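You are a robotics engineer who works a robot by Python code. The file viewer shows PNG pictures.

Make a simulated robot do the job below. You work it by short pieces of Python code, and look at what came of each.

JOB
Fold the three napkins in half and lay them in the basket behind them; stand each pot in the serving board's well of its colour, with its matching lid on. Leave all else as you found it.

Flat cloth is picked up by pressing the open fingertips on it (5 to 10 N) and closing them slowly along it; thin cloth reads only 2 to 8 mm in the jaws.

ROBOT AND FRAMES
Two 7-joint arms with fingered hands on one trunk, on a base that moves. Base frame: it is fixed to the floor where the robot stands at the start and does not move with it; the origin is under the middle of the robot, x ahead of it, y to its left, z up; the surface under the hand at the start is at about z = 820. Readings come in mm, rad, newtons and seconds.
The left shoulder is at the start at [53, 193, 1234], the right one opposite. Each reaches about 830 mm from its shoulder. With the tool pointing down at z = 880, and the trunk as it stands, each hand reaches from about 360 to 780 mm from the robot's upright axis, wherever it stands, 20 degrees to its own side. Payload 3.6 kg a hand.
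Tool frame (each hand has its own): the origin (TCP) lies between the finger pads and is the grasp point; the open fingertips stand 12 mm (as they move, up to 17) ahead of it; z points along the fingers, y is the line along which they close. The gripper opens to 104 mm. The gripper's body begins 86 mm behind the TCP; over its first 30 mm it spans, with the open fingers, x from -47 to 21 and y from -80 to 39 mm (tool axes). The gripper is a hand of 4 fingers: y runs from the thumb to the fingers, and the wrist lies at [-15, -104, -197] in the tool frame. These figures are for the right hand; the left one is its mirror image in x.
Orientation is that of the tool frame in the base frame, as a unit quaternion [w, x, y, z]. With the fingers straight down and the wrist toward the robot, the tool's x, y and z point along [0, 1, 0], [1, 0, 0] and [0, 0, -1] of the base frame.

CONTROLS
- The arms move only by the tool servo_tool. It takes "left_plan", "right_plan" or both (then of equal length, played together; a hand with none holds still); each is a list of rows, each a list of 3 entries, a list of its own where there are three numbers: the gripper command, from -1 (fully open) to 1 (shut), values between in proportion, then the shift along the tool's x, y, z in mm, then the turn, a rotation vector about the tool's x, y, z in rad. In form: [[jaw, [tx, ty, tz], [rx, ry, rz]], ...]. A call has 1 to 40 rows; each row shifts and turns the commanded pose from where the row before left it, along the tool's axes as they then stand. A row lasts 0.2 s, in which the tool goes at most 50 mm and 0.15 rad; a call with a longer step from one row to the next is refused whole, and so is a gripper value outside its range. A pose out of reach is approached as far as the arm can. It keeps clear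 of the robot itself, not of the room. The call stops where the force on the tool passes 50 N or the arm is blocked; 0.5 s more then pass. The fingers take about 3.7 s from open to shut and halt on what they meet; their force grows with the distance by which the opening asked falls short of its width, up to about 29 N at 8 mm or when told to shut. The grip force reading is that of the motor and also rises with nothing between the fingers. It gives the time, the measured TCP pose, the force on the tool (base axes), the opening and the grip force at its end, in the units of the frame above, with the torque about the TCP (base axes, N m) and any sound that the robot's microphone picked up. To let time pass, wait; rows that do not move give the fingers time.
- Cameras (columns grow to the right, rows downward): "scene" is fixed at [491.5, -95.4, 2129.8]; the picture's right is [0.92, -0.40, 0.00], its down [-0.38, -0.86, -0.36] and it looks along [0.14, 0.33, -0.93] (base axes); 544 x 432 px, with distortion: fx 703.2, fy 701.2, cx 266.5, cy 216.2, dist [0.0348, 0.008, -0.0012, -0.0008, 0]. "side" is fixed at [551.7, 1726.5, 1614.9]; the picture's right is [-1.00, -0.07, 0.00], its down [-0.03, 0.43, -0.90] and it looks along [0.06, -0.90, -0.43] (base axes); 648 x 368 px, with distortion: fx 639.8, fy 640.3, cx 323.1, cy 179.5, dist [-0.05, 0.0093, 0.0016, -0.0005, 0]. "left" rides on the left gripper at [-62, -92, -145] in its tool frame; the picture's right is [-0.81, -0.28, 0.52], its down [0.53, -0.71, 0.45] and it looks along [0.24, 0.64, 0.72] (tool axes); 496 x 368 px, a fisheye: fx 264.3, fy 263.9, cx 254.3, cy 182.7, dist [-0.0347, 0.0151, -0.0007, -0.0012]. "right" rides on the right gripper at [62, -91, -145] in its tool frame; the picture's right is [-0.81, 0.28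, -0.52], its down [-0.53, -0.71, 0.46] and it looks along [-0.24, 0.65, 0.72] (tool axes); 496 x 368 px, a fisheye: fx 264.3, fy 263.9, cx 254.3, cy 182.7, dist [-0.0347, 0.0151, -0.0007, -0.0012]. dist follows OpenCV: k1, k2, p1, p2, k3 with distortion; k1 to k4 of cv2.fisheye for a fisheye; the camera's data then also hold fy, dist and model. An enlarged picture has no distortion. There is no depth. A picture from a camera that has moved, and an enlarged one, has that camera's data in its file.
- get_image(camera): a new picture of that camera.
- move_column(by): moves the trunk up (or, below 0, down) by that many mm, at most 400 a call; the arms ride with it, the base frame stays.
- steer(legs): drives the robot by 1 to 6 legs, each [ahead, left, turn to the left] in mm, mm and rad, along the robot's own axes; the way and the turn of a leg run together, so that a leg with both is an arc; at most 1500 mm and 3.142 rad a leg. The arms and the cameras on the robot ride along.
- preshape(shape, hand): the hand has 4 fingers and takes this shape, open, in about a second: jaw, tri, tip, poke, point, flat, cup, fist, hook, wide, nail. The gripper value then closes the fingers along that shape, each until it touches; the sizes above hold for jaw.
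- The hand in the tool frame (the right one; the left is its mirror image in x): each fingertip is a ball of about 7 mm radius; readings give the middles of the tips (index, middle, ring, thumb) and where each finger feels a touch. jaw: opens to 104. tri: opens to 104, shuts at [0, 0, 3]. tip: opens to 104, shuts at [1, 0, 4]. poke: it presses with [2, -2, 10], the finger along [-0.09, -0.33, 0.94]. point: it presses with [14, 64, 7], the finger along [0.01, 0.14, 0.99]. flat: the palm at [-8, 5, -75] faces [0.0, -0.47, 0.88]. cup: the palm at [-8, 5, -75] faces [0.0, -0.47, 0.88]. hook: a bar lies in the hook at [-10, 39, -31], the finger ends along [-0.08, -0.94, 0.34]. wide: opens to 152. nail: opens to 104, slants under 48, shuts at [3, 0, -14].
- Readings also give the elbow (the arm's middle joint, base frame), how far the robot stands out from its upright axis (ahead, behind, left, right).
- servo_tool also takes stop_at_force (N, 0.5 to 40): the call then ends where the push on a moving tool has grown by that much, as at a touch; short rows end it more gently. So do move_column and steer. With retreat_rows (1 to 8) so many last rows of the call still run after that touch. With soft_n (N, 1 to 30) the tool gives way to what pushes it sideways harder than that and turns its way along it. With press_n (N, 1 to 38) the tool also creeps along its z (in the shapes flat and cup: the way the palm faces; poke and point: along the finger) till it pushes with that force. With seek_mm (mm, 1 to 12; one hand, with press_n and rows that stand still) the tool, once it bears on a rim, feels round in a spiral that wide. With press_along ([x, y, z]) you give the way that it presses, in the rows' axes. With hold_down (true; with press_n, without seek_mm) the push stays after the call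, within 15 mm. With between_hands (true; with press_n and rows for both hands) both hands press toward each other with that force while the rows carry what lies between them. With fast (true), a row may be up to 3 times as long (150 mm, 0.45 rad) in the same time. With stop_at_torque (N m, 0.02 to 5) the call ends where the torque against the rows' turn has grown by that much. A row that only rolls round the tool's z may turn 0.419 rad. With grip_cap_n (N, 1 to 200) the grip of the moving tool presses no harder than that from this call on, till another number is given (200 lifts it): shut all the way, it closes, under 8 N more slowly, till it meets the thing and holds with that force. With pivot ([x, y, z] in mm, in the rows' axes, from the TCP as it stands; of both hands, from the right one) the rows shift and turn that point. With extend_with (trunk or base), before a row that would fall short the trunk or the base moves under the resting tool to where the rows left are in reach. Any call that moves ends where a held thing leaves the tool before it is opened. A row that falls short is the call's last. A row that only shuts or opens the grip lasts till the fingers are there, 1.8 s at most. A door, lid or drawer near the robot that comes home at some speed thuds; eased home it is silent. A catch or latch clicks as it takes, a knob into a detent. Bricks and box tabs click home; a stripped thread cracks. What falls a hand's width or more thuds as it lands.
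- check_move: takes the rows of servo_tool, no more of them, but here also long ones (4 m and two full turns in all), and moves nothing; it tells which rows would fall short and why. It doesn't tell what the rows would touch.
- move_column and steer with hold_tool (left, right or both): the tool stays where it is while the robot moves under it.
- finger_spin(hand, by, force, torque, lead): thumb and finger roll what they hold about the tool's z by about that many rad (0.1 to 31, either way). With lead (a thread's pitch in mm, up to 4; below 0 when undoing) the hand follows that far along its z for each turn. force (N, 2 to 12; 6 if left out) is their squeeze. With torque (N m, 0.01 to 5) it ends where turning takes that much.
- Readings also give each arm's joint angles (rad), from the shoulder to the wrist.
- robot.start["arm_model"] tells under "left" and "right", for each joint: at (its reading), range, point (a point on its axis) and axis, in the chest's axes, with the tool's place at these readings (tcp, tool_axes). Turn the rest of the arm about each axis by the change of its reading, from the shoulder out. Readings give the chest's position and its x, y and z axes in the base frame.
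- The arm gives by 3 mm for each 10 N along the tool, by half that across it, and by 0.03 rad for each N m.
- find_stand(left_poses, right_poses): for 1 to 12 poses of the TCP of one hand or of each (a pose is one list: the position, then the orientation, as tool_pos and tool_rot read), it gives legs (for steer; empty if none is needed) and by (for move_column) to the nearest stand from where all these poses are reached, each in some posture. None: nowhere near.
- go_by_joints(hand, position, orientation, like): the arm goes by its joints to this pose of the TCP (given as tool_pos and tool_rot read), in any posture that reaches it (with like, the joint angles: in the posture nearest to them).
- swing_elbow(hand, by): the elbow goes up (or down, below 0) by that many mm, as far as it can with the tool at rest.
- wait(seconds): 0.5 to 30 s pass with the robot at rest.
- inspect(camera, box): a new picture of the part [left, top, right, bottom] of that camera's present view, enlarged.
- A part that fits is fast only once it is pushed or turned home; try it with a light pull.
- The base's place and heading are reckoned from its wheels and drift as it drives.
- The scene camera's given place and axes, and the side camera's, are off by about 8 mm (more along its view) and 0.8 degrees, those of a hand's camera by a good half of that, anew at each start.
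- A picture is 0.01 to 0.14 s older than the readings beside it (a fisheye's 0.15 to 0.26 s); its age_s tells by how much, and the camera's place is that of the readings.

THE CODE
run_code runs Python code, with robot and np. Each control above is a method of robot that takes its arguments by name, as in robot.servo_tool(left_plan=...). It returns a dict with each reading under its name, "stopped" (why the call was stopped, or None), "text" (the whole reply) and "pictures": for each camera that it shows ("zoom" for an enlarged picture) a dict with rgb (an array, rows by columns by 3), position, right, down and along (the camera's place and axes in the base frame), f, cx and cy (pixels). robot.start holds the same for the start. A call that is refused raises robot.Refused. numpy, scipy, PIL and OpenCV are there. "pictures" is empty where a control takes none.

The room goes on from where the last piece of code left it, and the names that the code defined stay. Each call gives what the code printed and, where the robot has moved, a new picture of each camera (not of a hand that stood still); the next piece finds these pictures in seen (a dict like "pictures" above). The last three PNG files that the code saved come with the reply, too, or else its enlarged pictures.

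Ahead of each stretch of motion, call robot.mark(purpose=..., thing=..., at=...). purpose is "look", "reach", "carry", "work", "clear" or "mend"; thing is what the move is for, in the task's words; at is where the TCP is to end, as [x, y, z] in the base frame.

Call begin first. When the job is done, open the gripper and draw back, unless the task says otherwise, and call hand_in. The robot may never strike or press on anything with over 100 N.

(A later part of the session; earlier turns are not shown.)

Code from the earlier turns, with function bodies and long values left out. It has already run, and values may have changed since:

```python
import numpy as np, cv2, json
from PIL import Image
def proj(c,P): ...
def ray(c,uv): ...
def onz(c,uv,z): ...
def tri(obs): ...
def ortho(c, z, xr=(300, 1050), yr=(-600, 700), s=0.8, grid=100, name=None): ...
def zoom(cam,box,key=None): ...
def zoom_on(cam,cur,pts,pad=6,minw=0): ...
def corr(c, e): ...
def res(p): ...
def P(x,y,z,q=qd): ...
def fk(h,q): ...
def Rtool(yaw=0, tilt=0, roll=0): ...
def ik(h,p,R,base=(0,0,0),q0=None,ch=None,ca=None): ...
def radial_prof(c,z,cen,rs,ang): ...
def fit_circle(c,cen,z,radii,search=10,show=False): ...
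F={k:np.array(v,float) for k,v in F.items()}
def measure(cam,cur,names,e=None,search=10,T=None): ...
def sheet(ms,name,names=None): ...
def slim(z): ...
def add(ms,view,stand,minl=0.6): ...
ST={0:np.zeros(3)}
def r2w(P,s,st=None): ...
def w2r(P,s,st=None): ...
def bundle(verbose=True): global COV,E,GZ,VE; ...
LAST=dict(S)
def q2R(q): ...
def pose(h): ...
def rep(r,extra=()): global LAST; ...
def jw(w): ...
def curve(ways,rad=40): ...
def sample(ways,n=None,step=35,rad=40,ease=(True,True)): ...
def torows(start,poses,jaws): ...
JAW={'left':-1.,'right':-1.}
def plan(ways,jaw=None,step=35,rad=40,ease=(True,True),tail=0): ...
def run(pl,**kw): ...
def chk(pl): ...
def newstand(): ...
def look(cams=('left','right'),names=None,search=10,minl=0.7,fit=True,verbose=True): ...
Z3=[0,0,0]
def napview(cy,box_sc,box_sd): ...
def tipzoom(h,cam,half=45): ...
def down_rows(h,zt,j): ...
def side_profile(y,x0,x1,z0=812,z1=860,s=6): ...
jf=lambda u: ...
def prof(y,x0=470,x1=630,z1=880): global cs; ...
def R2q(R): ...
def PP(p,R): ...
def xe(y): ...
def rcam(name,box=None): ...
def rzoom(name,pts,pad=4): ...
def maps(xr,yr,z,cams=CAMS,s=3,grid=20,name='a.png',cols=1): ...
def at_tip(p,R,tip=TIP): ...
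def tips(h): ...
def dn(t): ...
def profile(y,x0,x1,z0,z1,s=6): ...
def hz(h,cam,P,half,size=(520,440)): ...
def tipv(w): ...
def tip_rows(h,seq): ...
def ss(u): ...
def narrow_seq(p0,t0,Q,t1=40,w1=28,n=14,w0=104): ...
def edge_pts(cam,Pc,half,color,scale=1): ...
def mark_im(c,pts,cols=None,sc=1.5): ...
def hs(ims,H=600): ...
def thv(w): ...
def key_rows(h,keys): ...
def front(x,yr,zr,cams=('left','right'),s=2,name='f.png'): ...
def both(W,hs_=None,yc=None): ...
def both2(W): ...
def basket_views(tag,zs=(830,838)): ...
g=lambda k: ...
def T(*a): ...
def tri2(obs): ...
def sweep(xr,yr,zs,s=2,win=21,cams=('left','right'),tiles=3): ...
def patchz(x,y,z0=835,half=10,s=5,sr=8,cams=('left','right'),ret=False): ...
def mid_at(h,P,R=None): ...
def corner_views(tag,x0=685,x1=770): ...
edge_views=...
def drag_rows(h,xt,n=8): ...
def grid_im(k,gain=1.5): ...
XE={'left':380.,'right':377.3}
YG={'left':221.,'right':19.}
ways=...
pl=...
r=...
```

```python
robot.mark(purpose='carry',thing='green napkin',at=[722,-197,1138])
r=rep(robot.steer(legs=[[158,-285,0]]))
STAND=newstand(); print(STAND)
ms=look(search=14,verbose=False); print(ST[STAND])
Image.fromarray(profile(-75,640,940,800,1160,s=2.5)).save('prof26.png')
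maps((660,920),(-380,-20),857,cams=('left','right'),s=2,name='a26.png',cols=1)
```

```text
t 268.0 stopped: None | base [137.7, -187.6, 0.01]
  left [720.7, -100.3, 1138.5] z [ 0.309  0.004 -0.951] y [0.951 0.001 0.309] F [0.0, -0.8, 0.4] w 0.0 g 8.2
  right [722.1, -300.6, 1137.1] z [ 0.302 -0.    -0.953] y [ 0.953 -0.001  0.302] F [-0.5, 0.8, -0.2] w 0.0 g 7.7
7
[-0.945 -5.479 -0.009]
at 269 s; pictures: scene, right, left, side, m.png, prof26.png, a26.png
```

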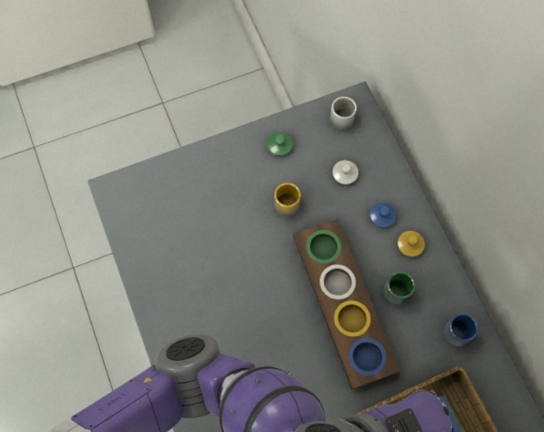

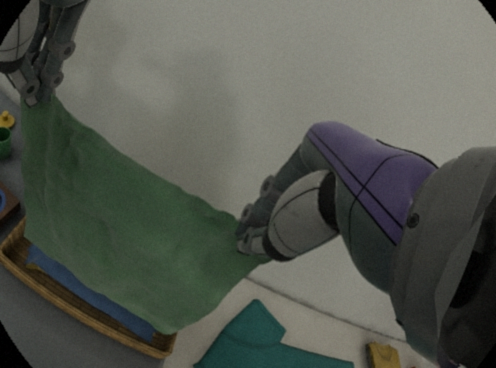

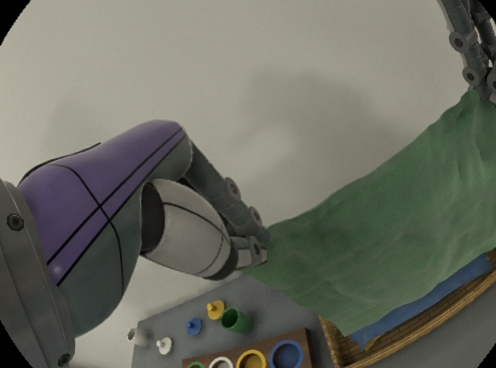

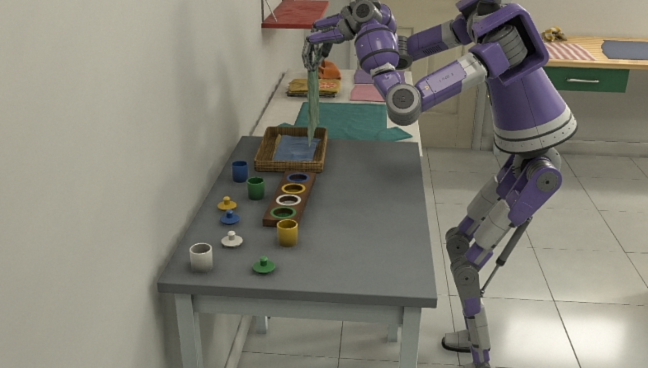

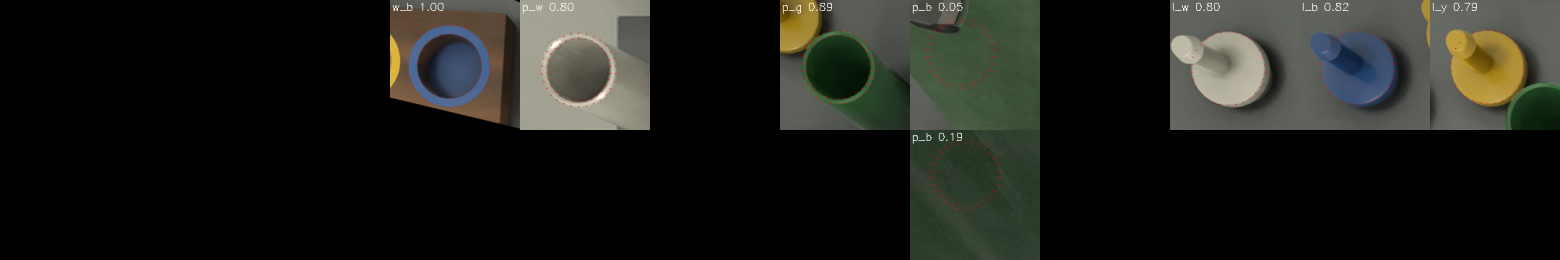

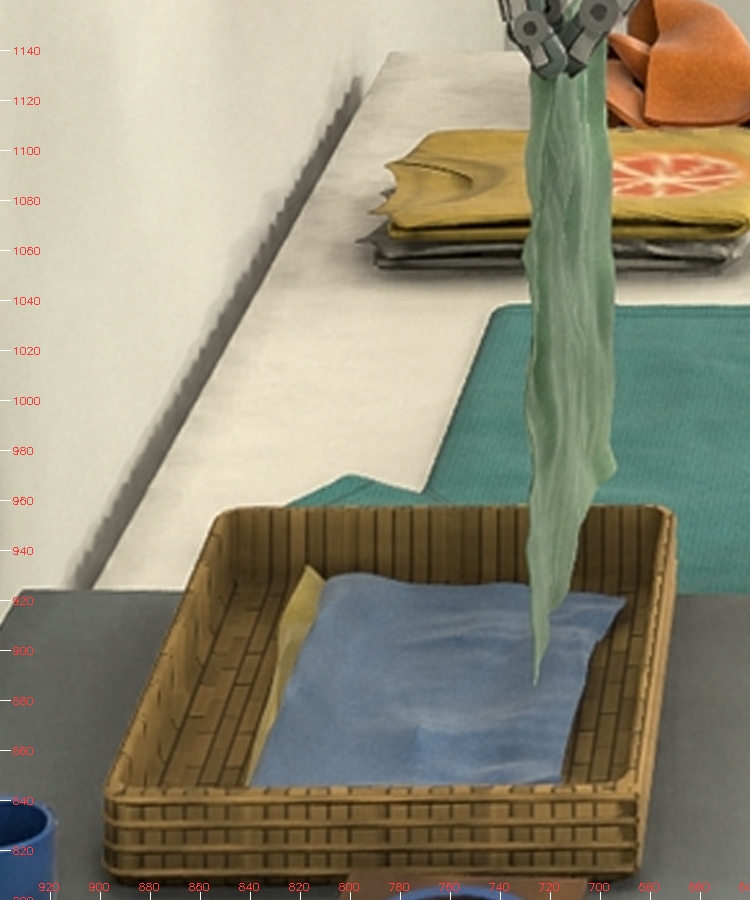

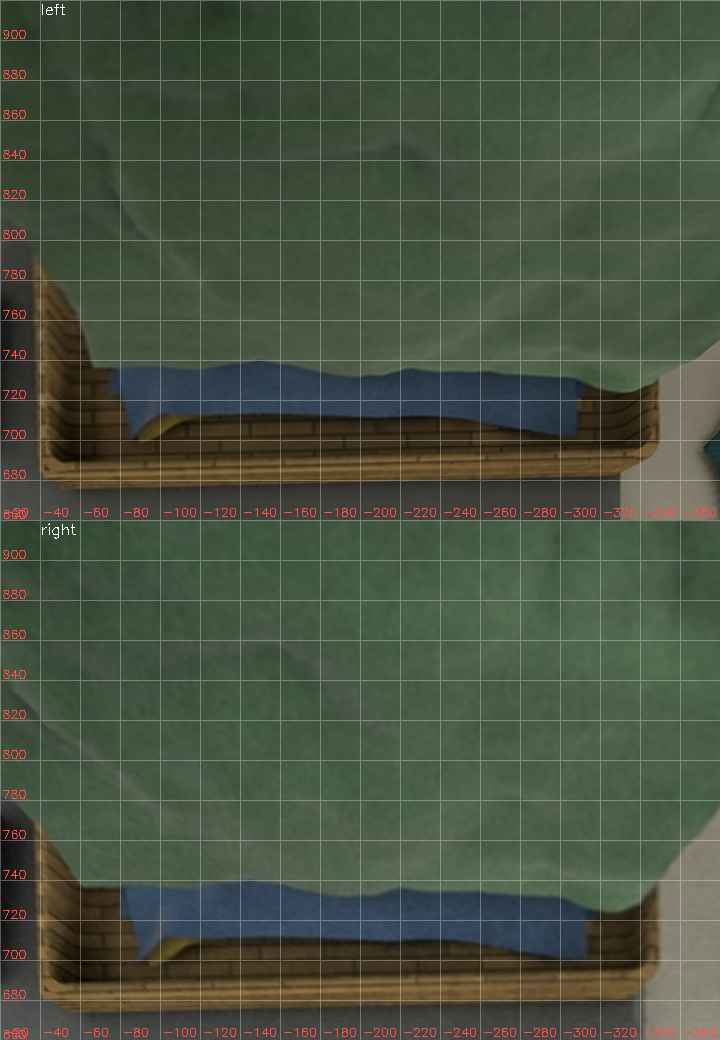

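```python
HS=99.0
robot.mark(purpose='work',thing='green napkin',at=[869,-194,951])
pl=plan(both2([(724,1110,18,-195,5),(726,1092,18,-194,6),(741,1081,18,-194,6),(790,1032,21,-194,5),(869,951,25,-194,3)]),jaw={'left':1.,'right':1.},step=18)
r=robot.check_move(**pl); print(r['text'][:40])
if 'every row' in r['text']:
    r=run(pl)
    Image.fromarray(profile(-75,640,940,800,1060,s=3)).save('prof27.png')
    maps((670,920),(-380,-30),832,cams=('left','right'),s=2,name='a27.png',cols=1)
```

```text
every row is in reach
left fingertips at
t 272.8 stopped: None | base [137.9, -187.9, 0.01]
  left [868.2, -95.4, 951.2] z [ 0.421 -0.001 -0.907] y [0.907 0.002 0.421] F [0.2, -0.3, 0.6] w 0.0 g 7.7
  right [870.7, -293.2, 950.8] z [ 0.421  0.004 -0.907] y [ 0.907 -0.002  0.421] F [-0.4, 0.2, -0.1] w 0.0 g 8.3
   left joints allow a turn about the tool's z of [1.396, -1.222]
   right joints allow a turn about the tool's z of [1.222, -1.396]
at 273 s; pictures: scene, right, left, side, prof27.png, a27.png
```

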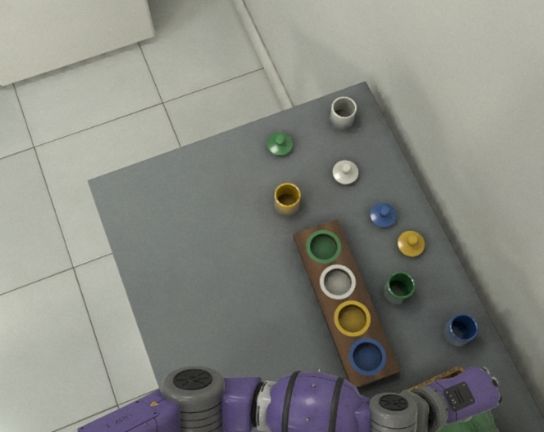

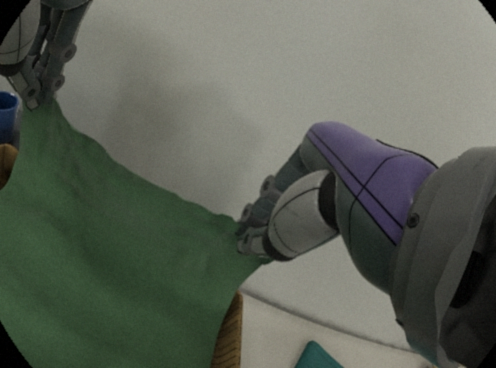

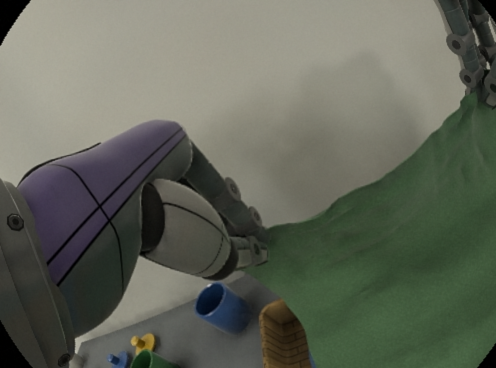

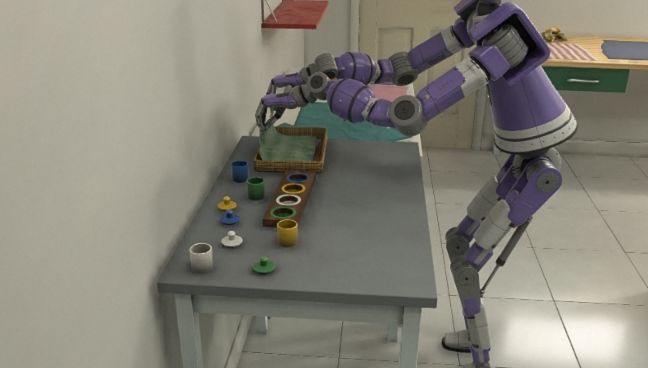

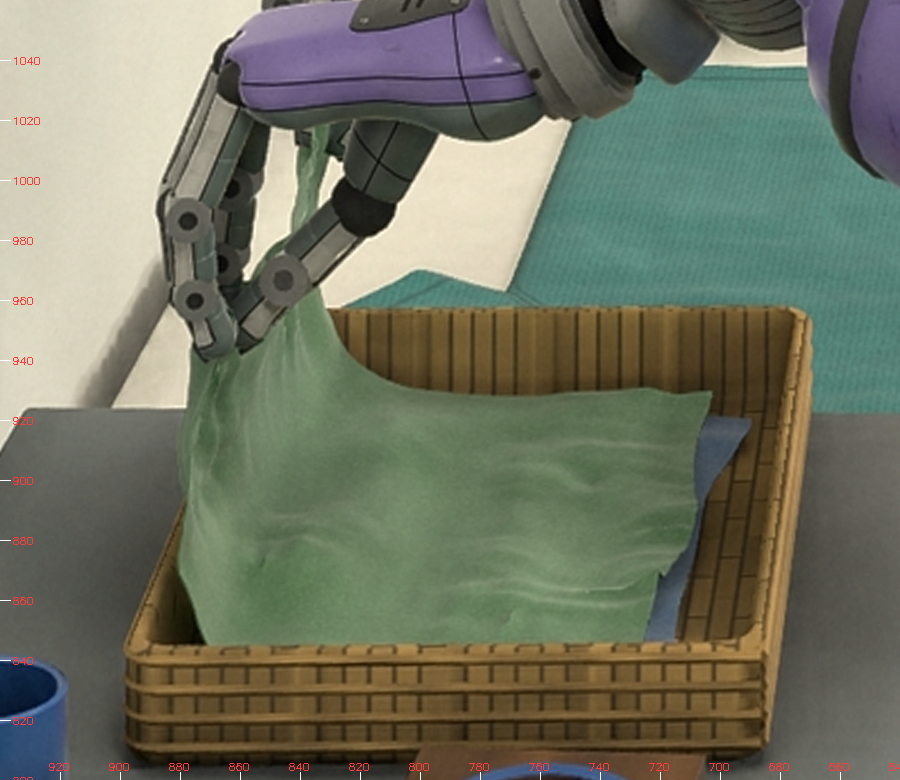

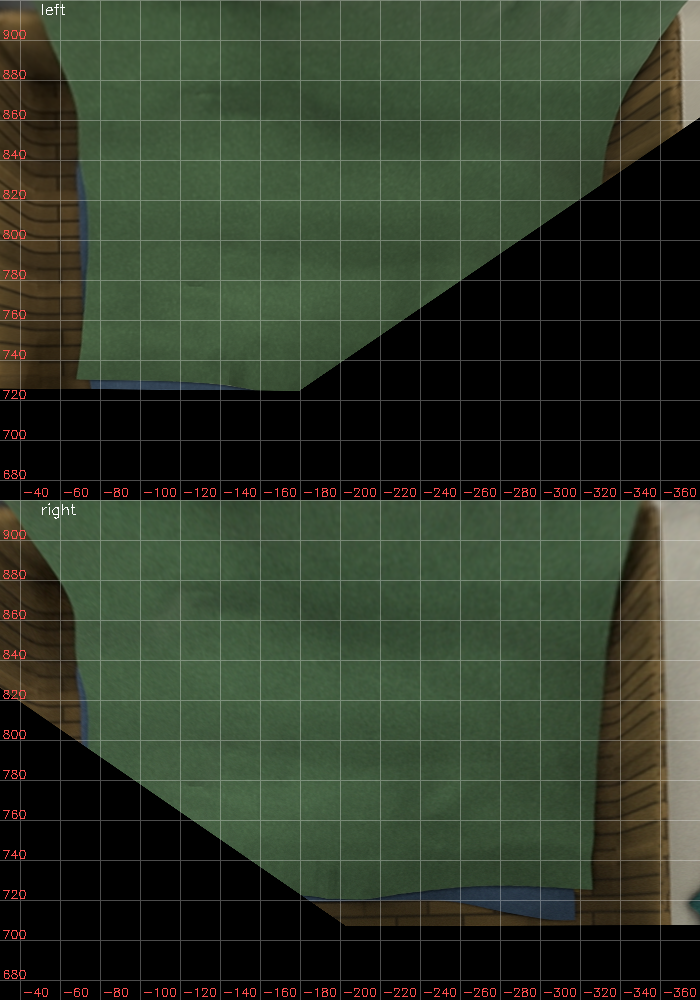

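```python
robot.mark(purpose='work',thing='green napkin',at=[758,-196,859])
pl=plan(both2([(838,938,21,-195,0),(800,912,17,-196,-2),(770,880,13,-196.5,-4),(758,859,12,-196.5,-4)]),jaw={'left':1.,'right':1.},step=17)
r=robot.check_move(**pl); print(r['text'][:40])
if 'every row' in r['text']:
    r=run(pl)
    Image.fromarray(profile(-75,660,920,800,980,s=4)).save('prof28.png')
    basket_views(6,zs=(832,848))
    corner_views(4,710,800)
```

```text
every row is in reach
left fingertips at
t 275.8 stopped: None | base [137.9, -187.9, 0.01]
  left [760.1, -96.8, 858.4] z [ 0.214  0.006 -0.977] y [0.977 0.002 0.214] F [0.4, -0.4, 0.6] w 0.0 g 7.8
  right [756.4, -296.2, 858.7] z [ 0.208 -0.    -0.978] y [ 0.978 -0.001  0.208] F [-0.2, 0.3, 0.1] w 0.0 g 7.7
   left joints allow a turn about the tool's z of [1.745, -1.745]
   right joints allow a turn about the tool's z of [1.92, -1.92]
at 276 s; pictures: scene, right, left, side, prof28.png, bv6.png, cv4.png
```

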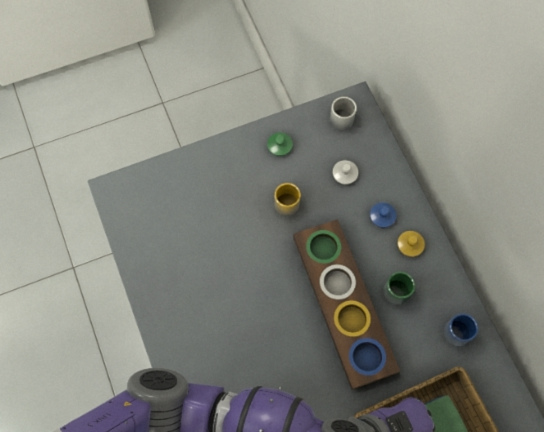

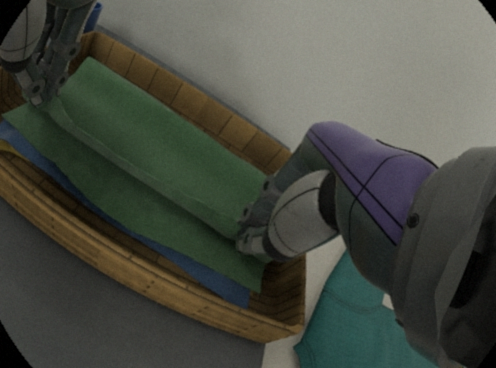

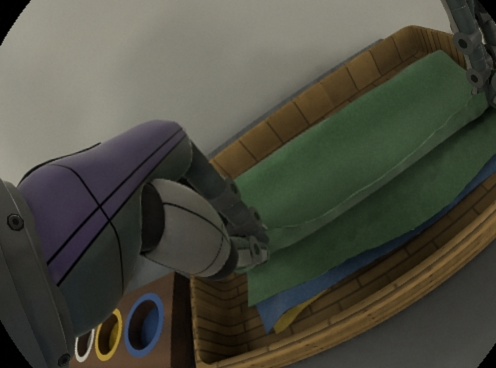

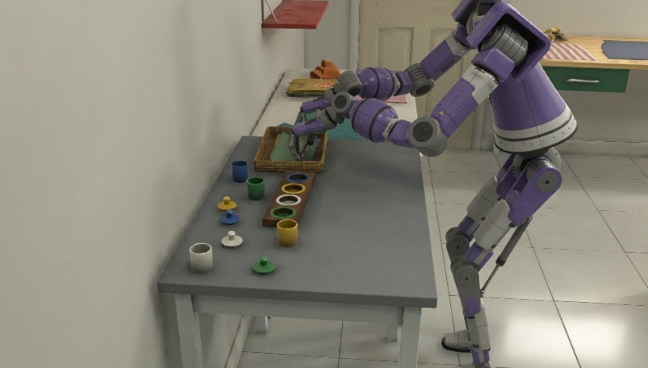

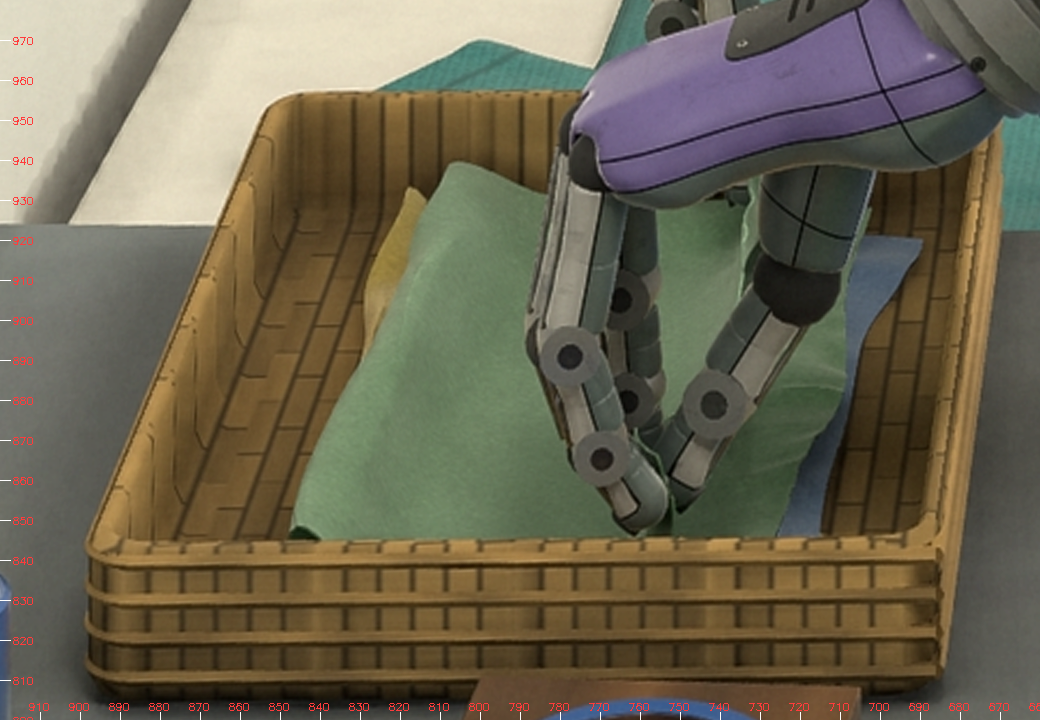

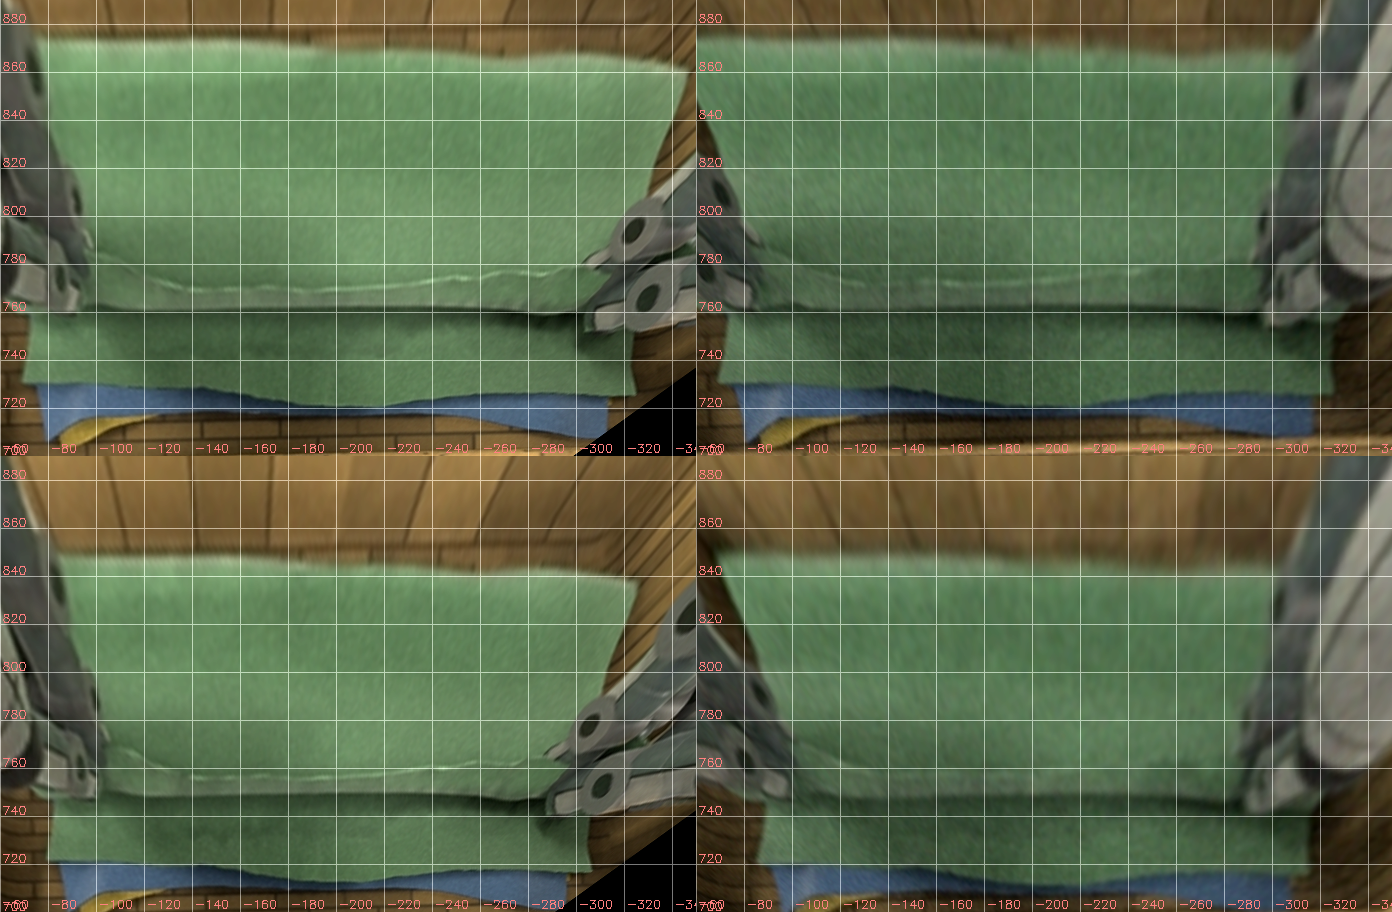

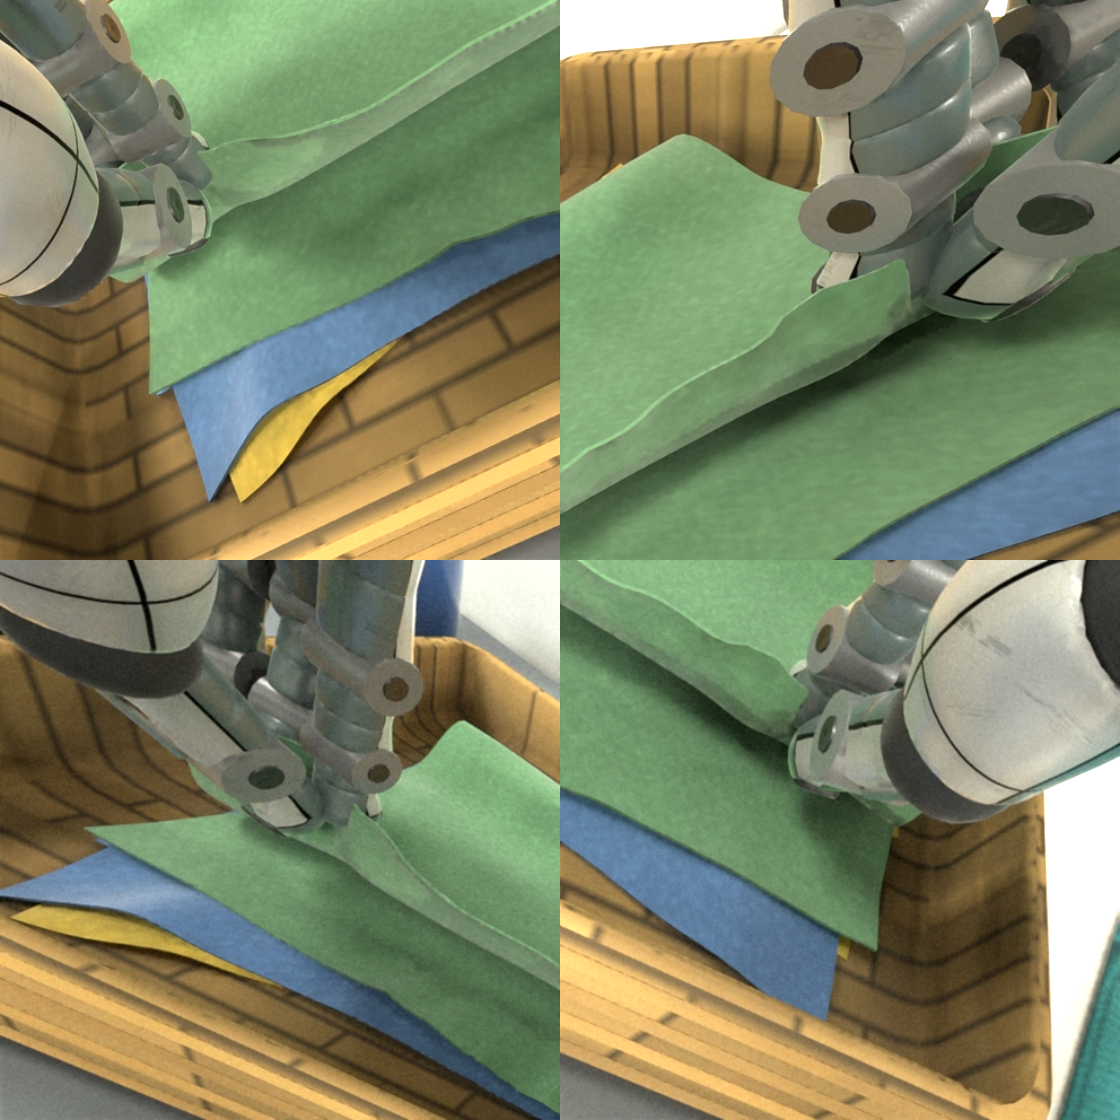

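```python
robot.mark(purpose='clear',thing='green napkin',at=[750,-196,925])
j=jw(24)
ways=both2([(759,862,12,-196.5,-4),(759,876,12,-196.5,-4),(750,925,12,-196.5,-4)])
pl=plan(ways,jaw={'left':j,'right':j},step=14)
for h in ('left','right'): pl[h+'_plan']=[[j,Z3,Z3]]+pl[h+'_plan']
r=run(pl)
Image.fromarray(profile(-75,660,920,800,980,s=4)).save('prof29.png')
basket_views(7,zs=(833,))
```

```text
t 278.5 stopped: None | base [137.9, -187.9, 0.01]
  left [752.4, -97.2, 925.2] z [ 0.203 -0.001 -0.979] y [ 0.979 -0.007  0.203] F [0.4, -0.4, 0.2] w 25.0 g 0.1
  right [748.3, -295.4, 925.5] z [ 0.208 -0.    -0.978] y [ 0.978 -0.001  0.208] F [-0.3, 0.2, -0.1] w 23.0 g 0.0
   left joints allow a turn about the tool's z of [2.094, -1.92]
   right joints allow a turn about the tool's z of [2.094, -2.269]
at 279 s; pictures: scene, right, left, side, prof29.png, bv7.png
```

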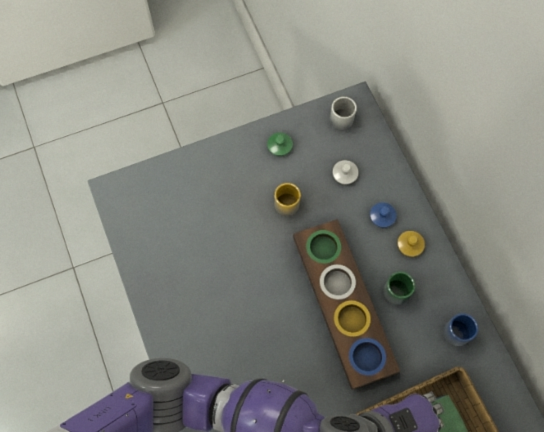

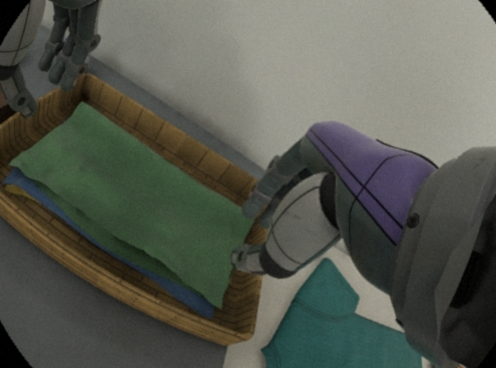

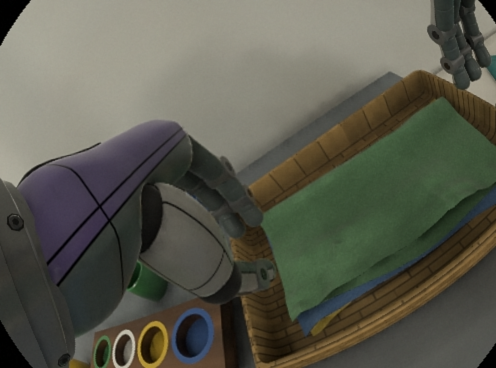

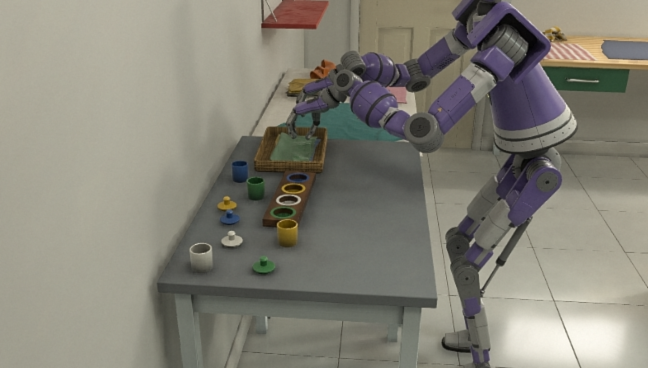

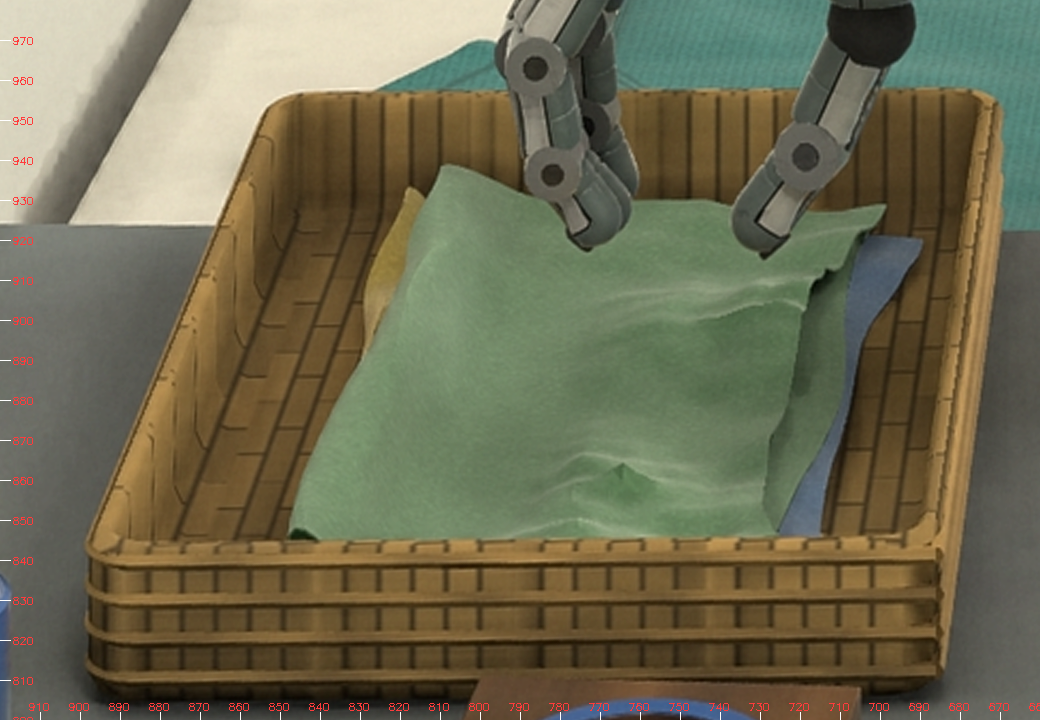

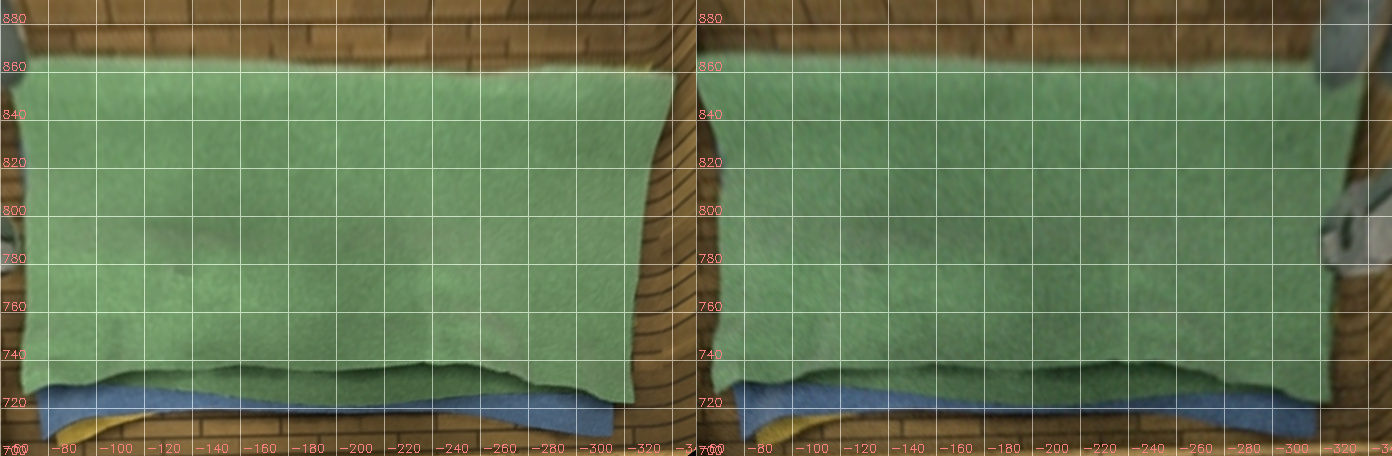

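```python
print({k:np.round(v,1).tolist() for k,v in F.items()} if isinstance(F,dict) else F)
W_=lambda k:w2r(np.array(F[k],float),STAND)
def P7(p,R): return list(map(float,p))+list(map(float,R2q(R)))
def at(k,z): p=W_(k); return [p[0],p[1],z]
Lp=[P7(at(k,z),Rtool(yw,0)) for k,z,yw in (('p_w',858,0),('p_y',858,0),('w_w',862,-15),('w_y',862,-20),('l_g',848,0),('l_w',848,0),('w_g',900,-10),('w_w',900,-15))]
Rp=[P7(at(k,z),Rtool(yw,0)) for k,z,yw in (('p_b',858,0),('p_g',858,5),('w_g',862,15),('w_b',862,0),('l_b',848,15),('l_y',848,10),('w_b',900,0),('w_y',900,5))]
r=robot.find_stand(left_poses=Lp,right_poses=Rp); print(r['text'])
ims=[]
for k in ('l_g','l_w','p_w','p_y'):
    p=W_(k); c=rzoom('side',[[p[0]+a,p[1],z] for a in(-40,40) for z in (812,885)]); ims.append(np.clip(c['rgb']*1.3,0,255).astype(np.uint8))
Image.fromarray(np.vstack([np.hstack(ims[:2]),np.hstack(ims[2:])])).save('lids0.png')
```

```text
{'w_g': [762.3, 254.2, 843.6], 'w_w': [757.1, 180.6, 843.6], 'w_y': [752.1, 106.8, 843.6], 'w_b': [747.1, 33.0, 843.6], 'p_w': [918.6, 499.4, 871.5], 'p_y': [736.7, 369.4, 871.4], 'p_g': [856.2, 123.6, 871.5], 'p_b': [923.5, 9.6, 871.5], 'l_g': [776.4, 494.6, 829.1], 'l_w': [872.4, 384.8, 829.1], 'l_b': [901.0, 272.2, 829.1], 'l_y': [924.1, 197.4, 829.1], 'ny_fl': [672.5, 543.6, 824.0], 'ny_fr': [673.0, 283.3, 822.6], 'ny_nl': [410.3, 546.2, 825.1], 'ny_nr': [410.5, 286.1, 824.2], 'ng_fl': [673.4, 232.3, 823.0], 'ng_fr': [660.1, -28.3, 826.2], 'ng_nl': [411.6, 247.8, 823.3], 'ng_nr': [399.1, -11.7, 823.9], 'nb_fl': [662.2, -67.2, 822.7], 'nb_fr': [660.4, -323.4, 823.6], 'nb_nl': [400.1, -62.1, 822.3], 'nb_nr': [396.8, -322.5, 823.4]}
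legs: [[150.0, 375.0, 0.0]]
by: -200.0
at 279 s; pictures: scene, side, lids0.png
```

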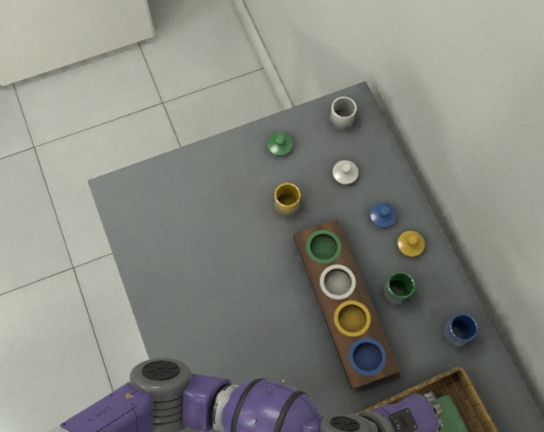

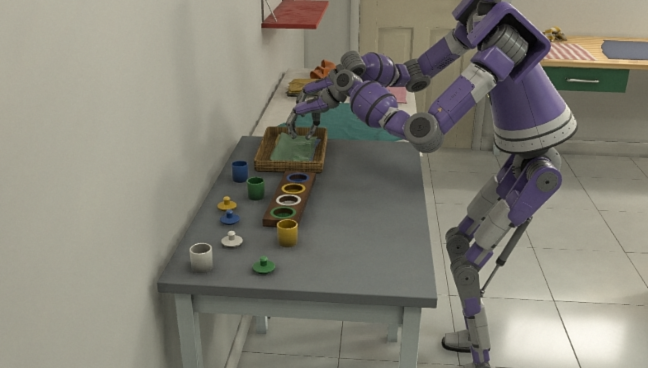

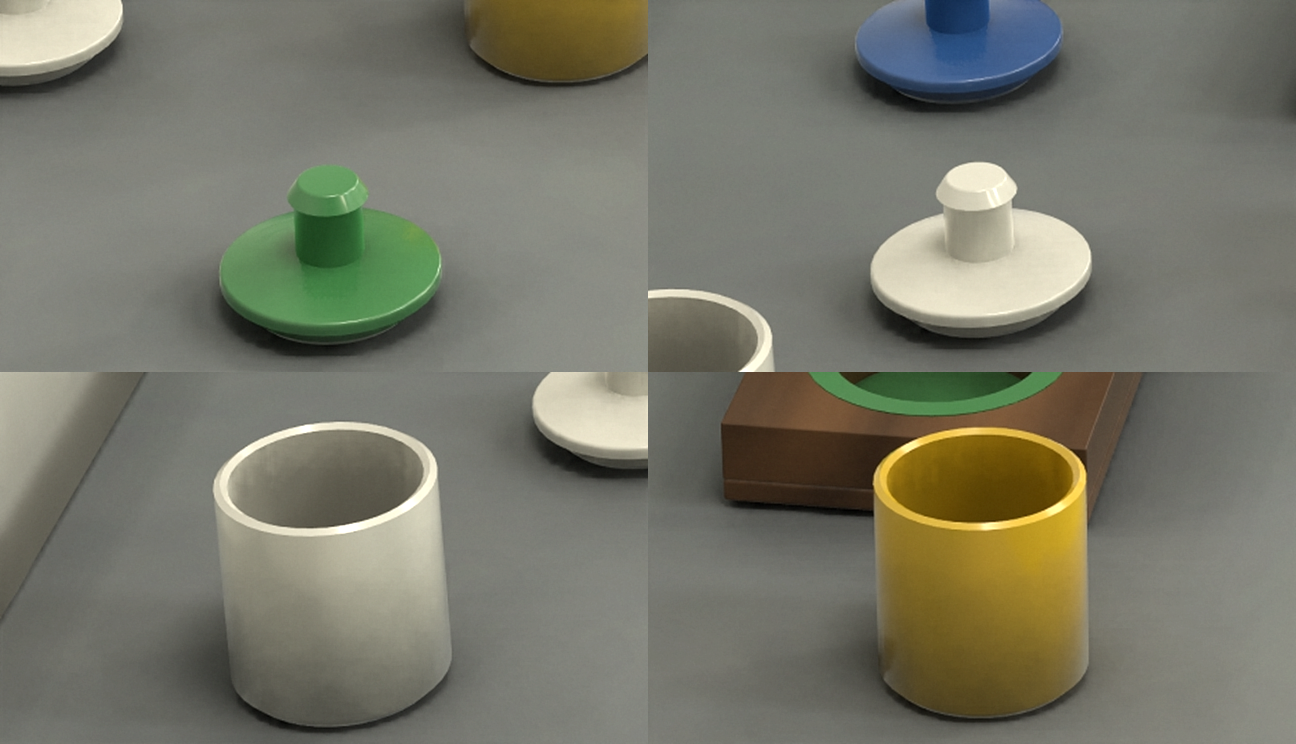

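```python
def rel_rows(h,WP,base):
    b=np.array(LAST['robot x, y, heading'][:2]); d=np.r_[b-np.array(base),0]
    ps=[(np.array(p,float)+d,R) for p,R in WP]
    return torows(pose(h),ps,[JAW[h]]*len(ps))
def reach(h,WP,base):
    r=robot.check_move(**{h+'_plan':rel_rows(h,WP,base)}); return r['text'].split('\n')
B=(200,235)
for h,k,z,yw,t in (('left','p_w',858,0,0),('left','p_w',858,10,0),('left','p_w',858,10,10),('left','l_w',848,0,0),('left','w_y',862,-20,0),('right','p_b',858,0,0),('right','p_b',858,-10,0),('right','l_y',848,10,0),('right','l_b',848,15,0),('right','w_g',862,15,0)):
    p=at(k,z); o=reach(h,[(np.array(p)+[0,0,50],Rtool(yw,t)),(p,Rtool(yw,t))],B)
    print(h,k,yw,t,[s for s in o if 'fingertips' not in s])
print(LAST.keys()); print({k:v for k,v in LAST.items() if 'chest' in k or 'stand' in k or 'elbow' in k or 'out' in k})
```

```text
left p_w 0 0 ['every row is in reach']
left p_w 10 0 ['every row is in reach']
left p_w 10 10 ['every row is in reach']
left l_w 0 0 ['every row is in reach']
left w_y -20 0 ['left hand would fall short: row 1, 2 (row 1: the arm would meet the other arm; short by 94.0 mm and 0.175 rad; the last pose is in reach with the trunk moved by 50.0 mm; with extend_with the robot looks for a place from which the rows are in reach)']
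right p_b 0 0 ['every row is in reach']
right p_b -10 0 ['every row is in reach']
right l_y 10 0 ['right hand would fall short: row 2 (row 2: the arm is stretched; short by 25.0 mm and 0.0 rad; the last pose is in reach with the trunk moved by -150.0 mm; with extend_with the robot looks for a place from which the rows are in reach)']
right l_b 15 0 ['right hand would fall short: row 2 (row 2: the arm would meet the other arm; short by 30.0 mm and 0.0 rad; the last pose is in reach with the trunk moved by -150.0 mm; with extend_with the robot looks for a place from which the rows are in reach)']
right w_g 15 0 ['right hand would fall short: row 1, 2 (row 1: the arm would meet the other arm; short by 20.0 mm and 0.052 rad; the last pose is in reach with the trunk moved by 50.0 mm; with extend_with the robot looks for a place from which the rows are in reach)']
dict_keys(['stopped', 'text', 'clock', 'left_tool_pos', 'left_tool_rot', 'left_force', 'left_moment', 'left_grip_width', 'left_grasp_force', 'left_shape', 'left_fingertips', 'left_joint angles', 'left_elbow', 'right_tool_pos', 'right_tool_rot', 'right_force', 'right_moment', 'right_grip_width', 'right_grasp_force', 'right_shape', 'right_fingertips', 'right_joint angles', 'right_elbow', 'trunk travel left (down, up)', 'robot x, y, heading', 'stands out', 'chest position', 'chest axes', 'pictures', 'arm_model', "left joints allow a turn about the tool's z of", "right joints allow a turn about the tool's z of", 'left_mean force', 'right_mean force', 'left_touch', 'stopped in row 2 (left hand)', 'stopped in row 1 (right hand)', 'stopped in row 4 (right hand)', 'stopped in row 3 (right hand)', 'stopped in row 4 (left hand)', 'right_touch', 'left hand out of reach, approached as far as the arm can', 'stopped in row 7 (right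 hand)'])
{'left_elbow': [394.0, 93.0, 1015.0], 'right_elbow': [391.0, -488.0, 1016.0], 'stands out': [670.0, 260.0, 350.0, 380.0], 'chest position': [172.4, -189.4, 1241.7], 'chest axes': [[0.9296, 0.0098, -0.3683], [-0.0105, 0.9999, 0.0], [0.3683, 0.0039, 0.9297]], "left joints allow a turn about the tool's z of": [2.094, -1.92], "right joints allow a turn about the tool's z of": [2.094, -2.269], 'left hand out of reach, approached as far as the arm can': 'row 2 (row 2: joint 4 at its end (1 is at the shoulder); short by 15.0 mm and 0.0 rad)'}
at 279 s; pictures: scene, side
```

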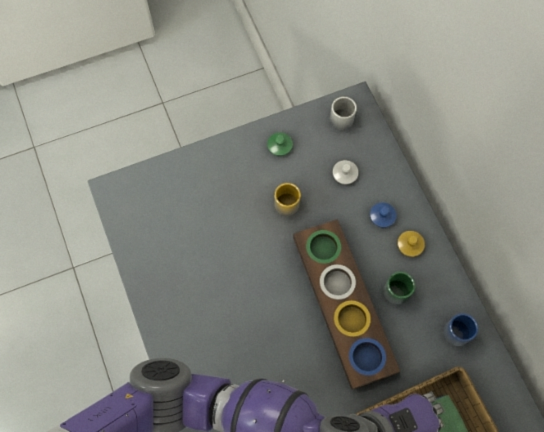

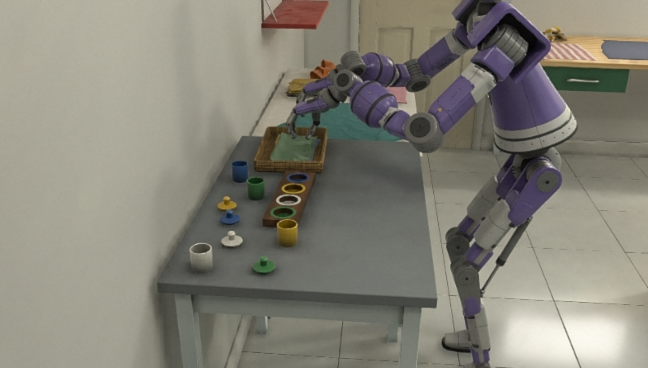

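```python
Image.fromarray(profile(-188,-150,500,300,1300,s=1)).save('body.png')
def reach2(h,WP,base):
    o='right' if h=='left' else 'left'; b=np.array(LAST['robot x, y, heading'][:2])
    park=np.r_[b+[560,330 if o=='left' else -330],950]
    rows={h+'_plan':rel_rows(h,WP,base),o+'_plan':torows(pose(o),[(park,Rtool(0,0))]*len(WP),[JAW[o]]*len(WP))}
    return [s for s in robot.check_move(**rows)['text'].split('\n') if 'fingertips' not in s]
for B in ((225,250),(245,250)):
  print(B)
  for h,k,z,yw,t in (('left','p_w',858,0,0),('left','w_y',862,-25,0),('left','w_w',900,-20,0),('right','p_b',858,0,0),('right','l_y',845,10,0),('right','l_y',845,25,0),('right','l_b',845,20,0),('right','w_g',862,20,0),('right','w_b',930,0,0)):
    p=at(k,z); o=reach2(h,[(np.array(p)+[-30,0,70],Rtool(yw,t)),(np.array(p)+[0,0,50],Rtool(yw,t)),(p,Rtool(yw,t))],B)
    print(' ',h,k,yw,t,[s[:150] for s in o])
```

```text
(225, 250)
  left p_w 0 0 ['every row is in reach']
  left w_y -25 0 ['every row is in reach']
  left w_w -20 0 ['every row is in reach']
  right p_b 0 0 ['every row is in reach']
  right l_y 10 0 ['every row is in reach']
  right l_y 25 0 ['every row is in reach']
  right l_b 20 0 ['every row is in reach']
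  right w_g 20 0 ['every row is in reach']
  right w_b 0 0 ['every row is in reach']
(245, 250)
  left p_w 0 0 ['every row is in reach']
  left w_y -25 0 ['every row is in reach']
  left w_w -20 0 ['every row is in reach']
  right p_b 0 0 ['every row is in reach']
  right l_y 10 0 ['every row is in reach']
  right l_y 25 0 ['every row is in reach']
  right l_b 20 0 ['every row is in reach']
  right w_g 20 0 ['every row is in reach']
  right w_b 0 0 ['every row is in reach']
at 279 s; pictures: scene, side, body.png
```

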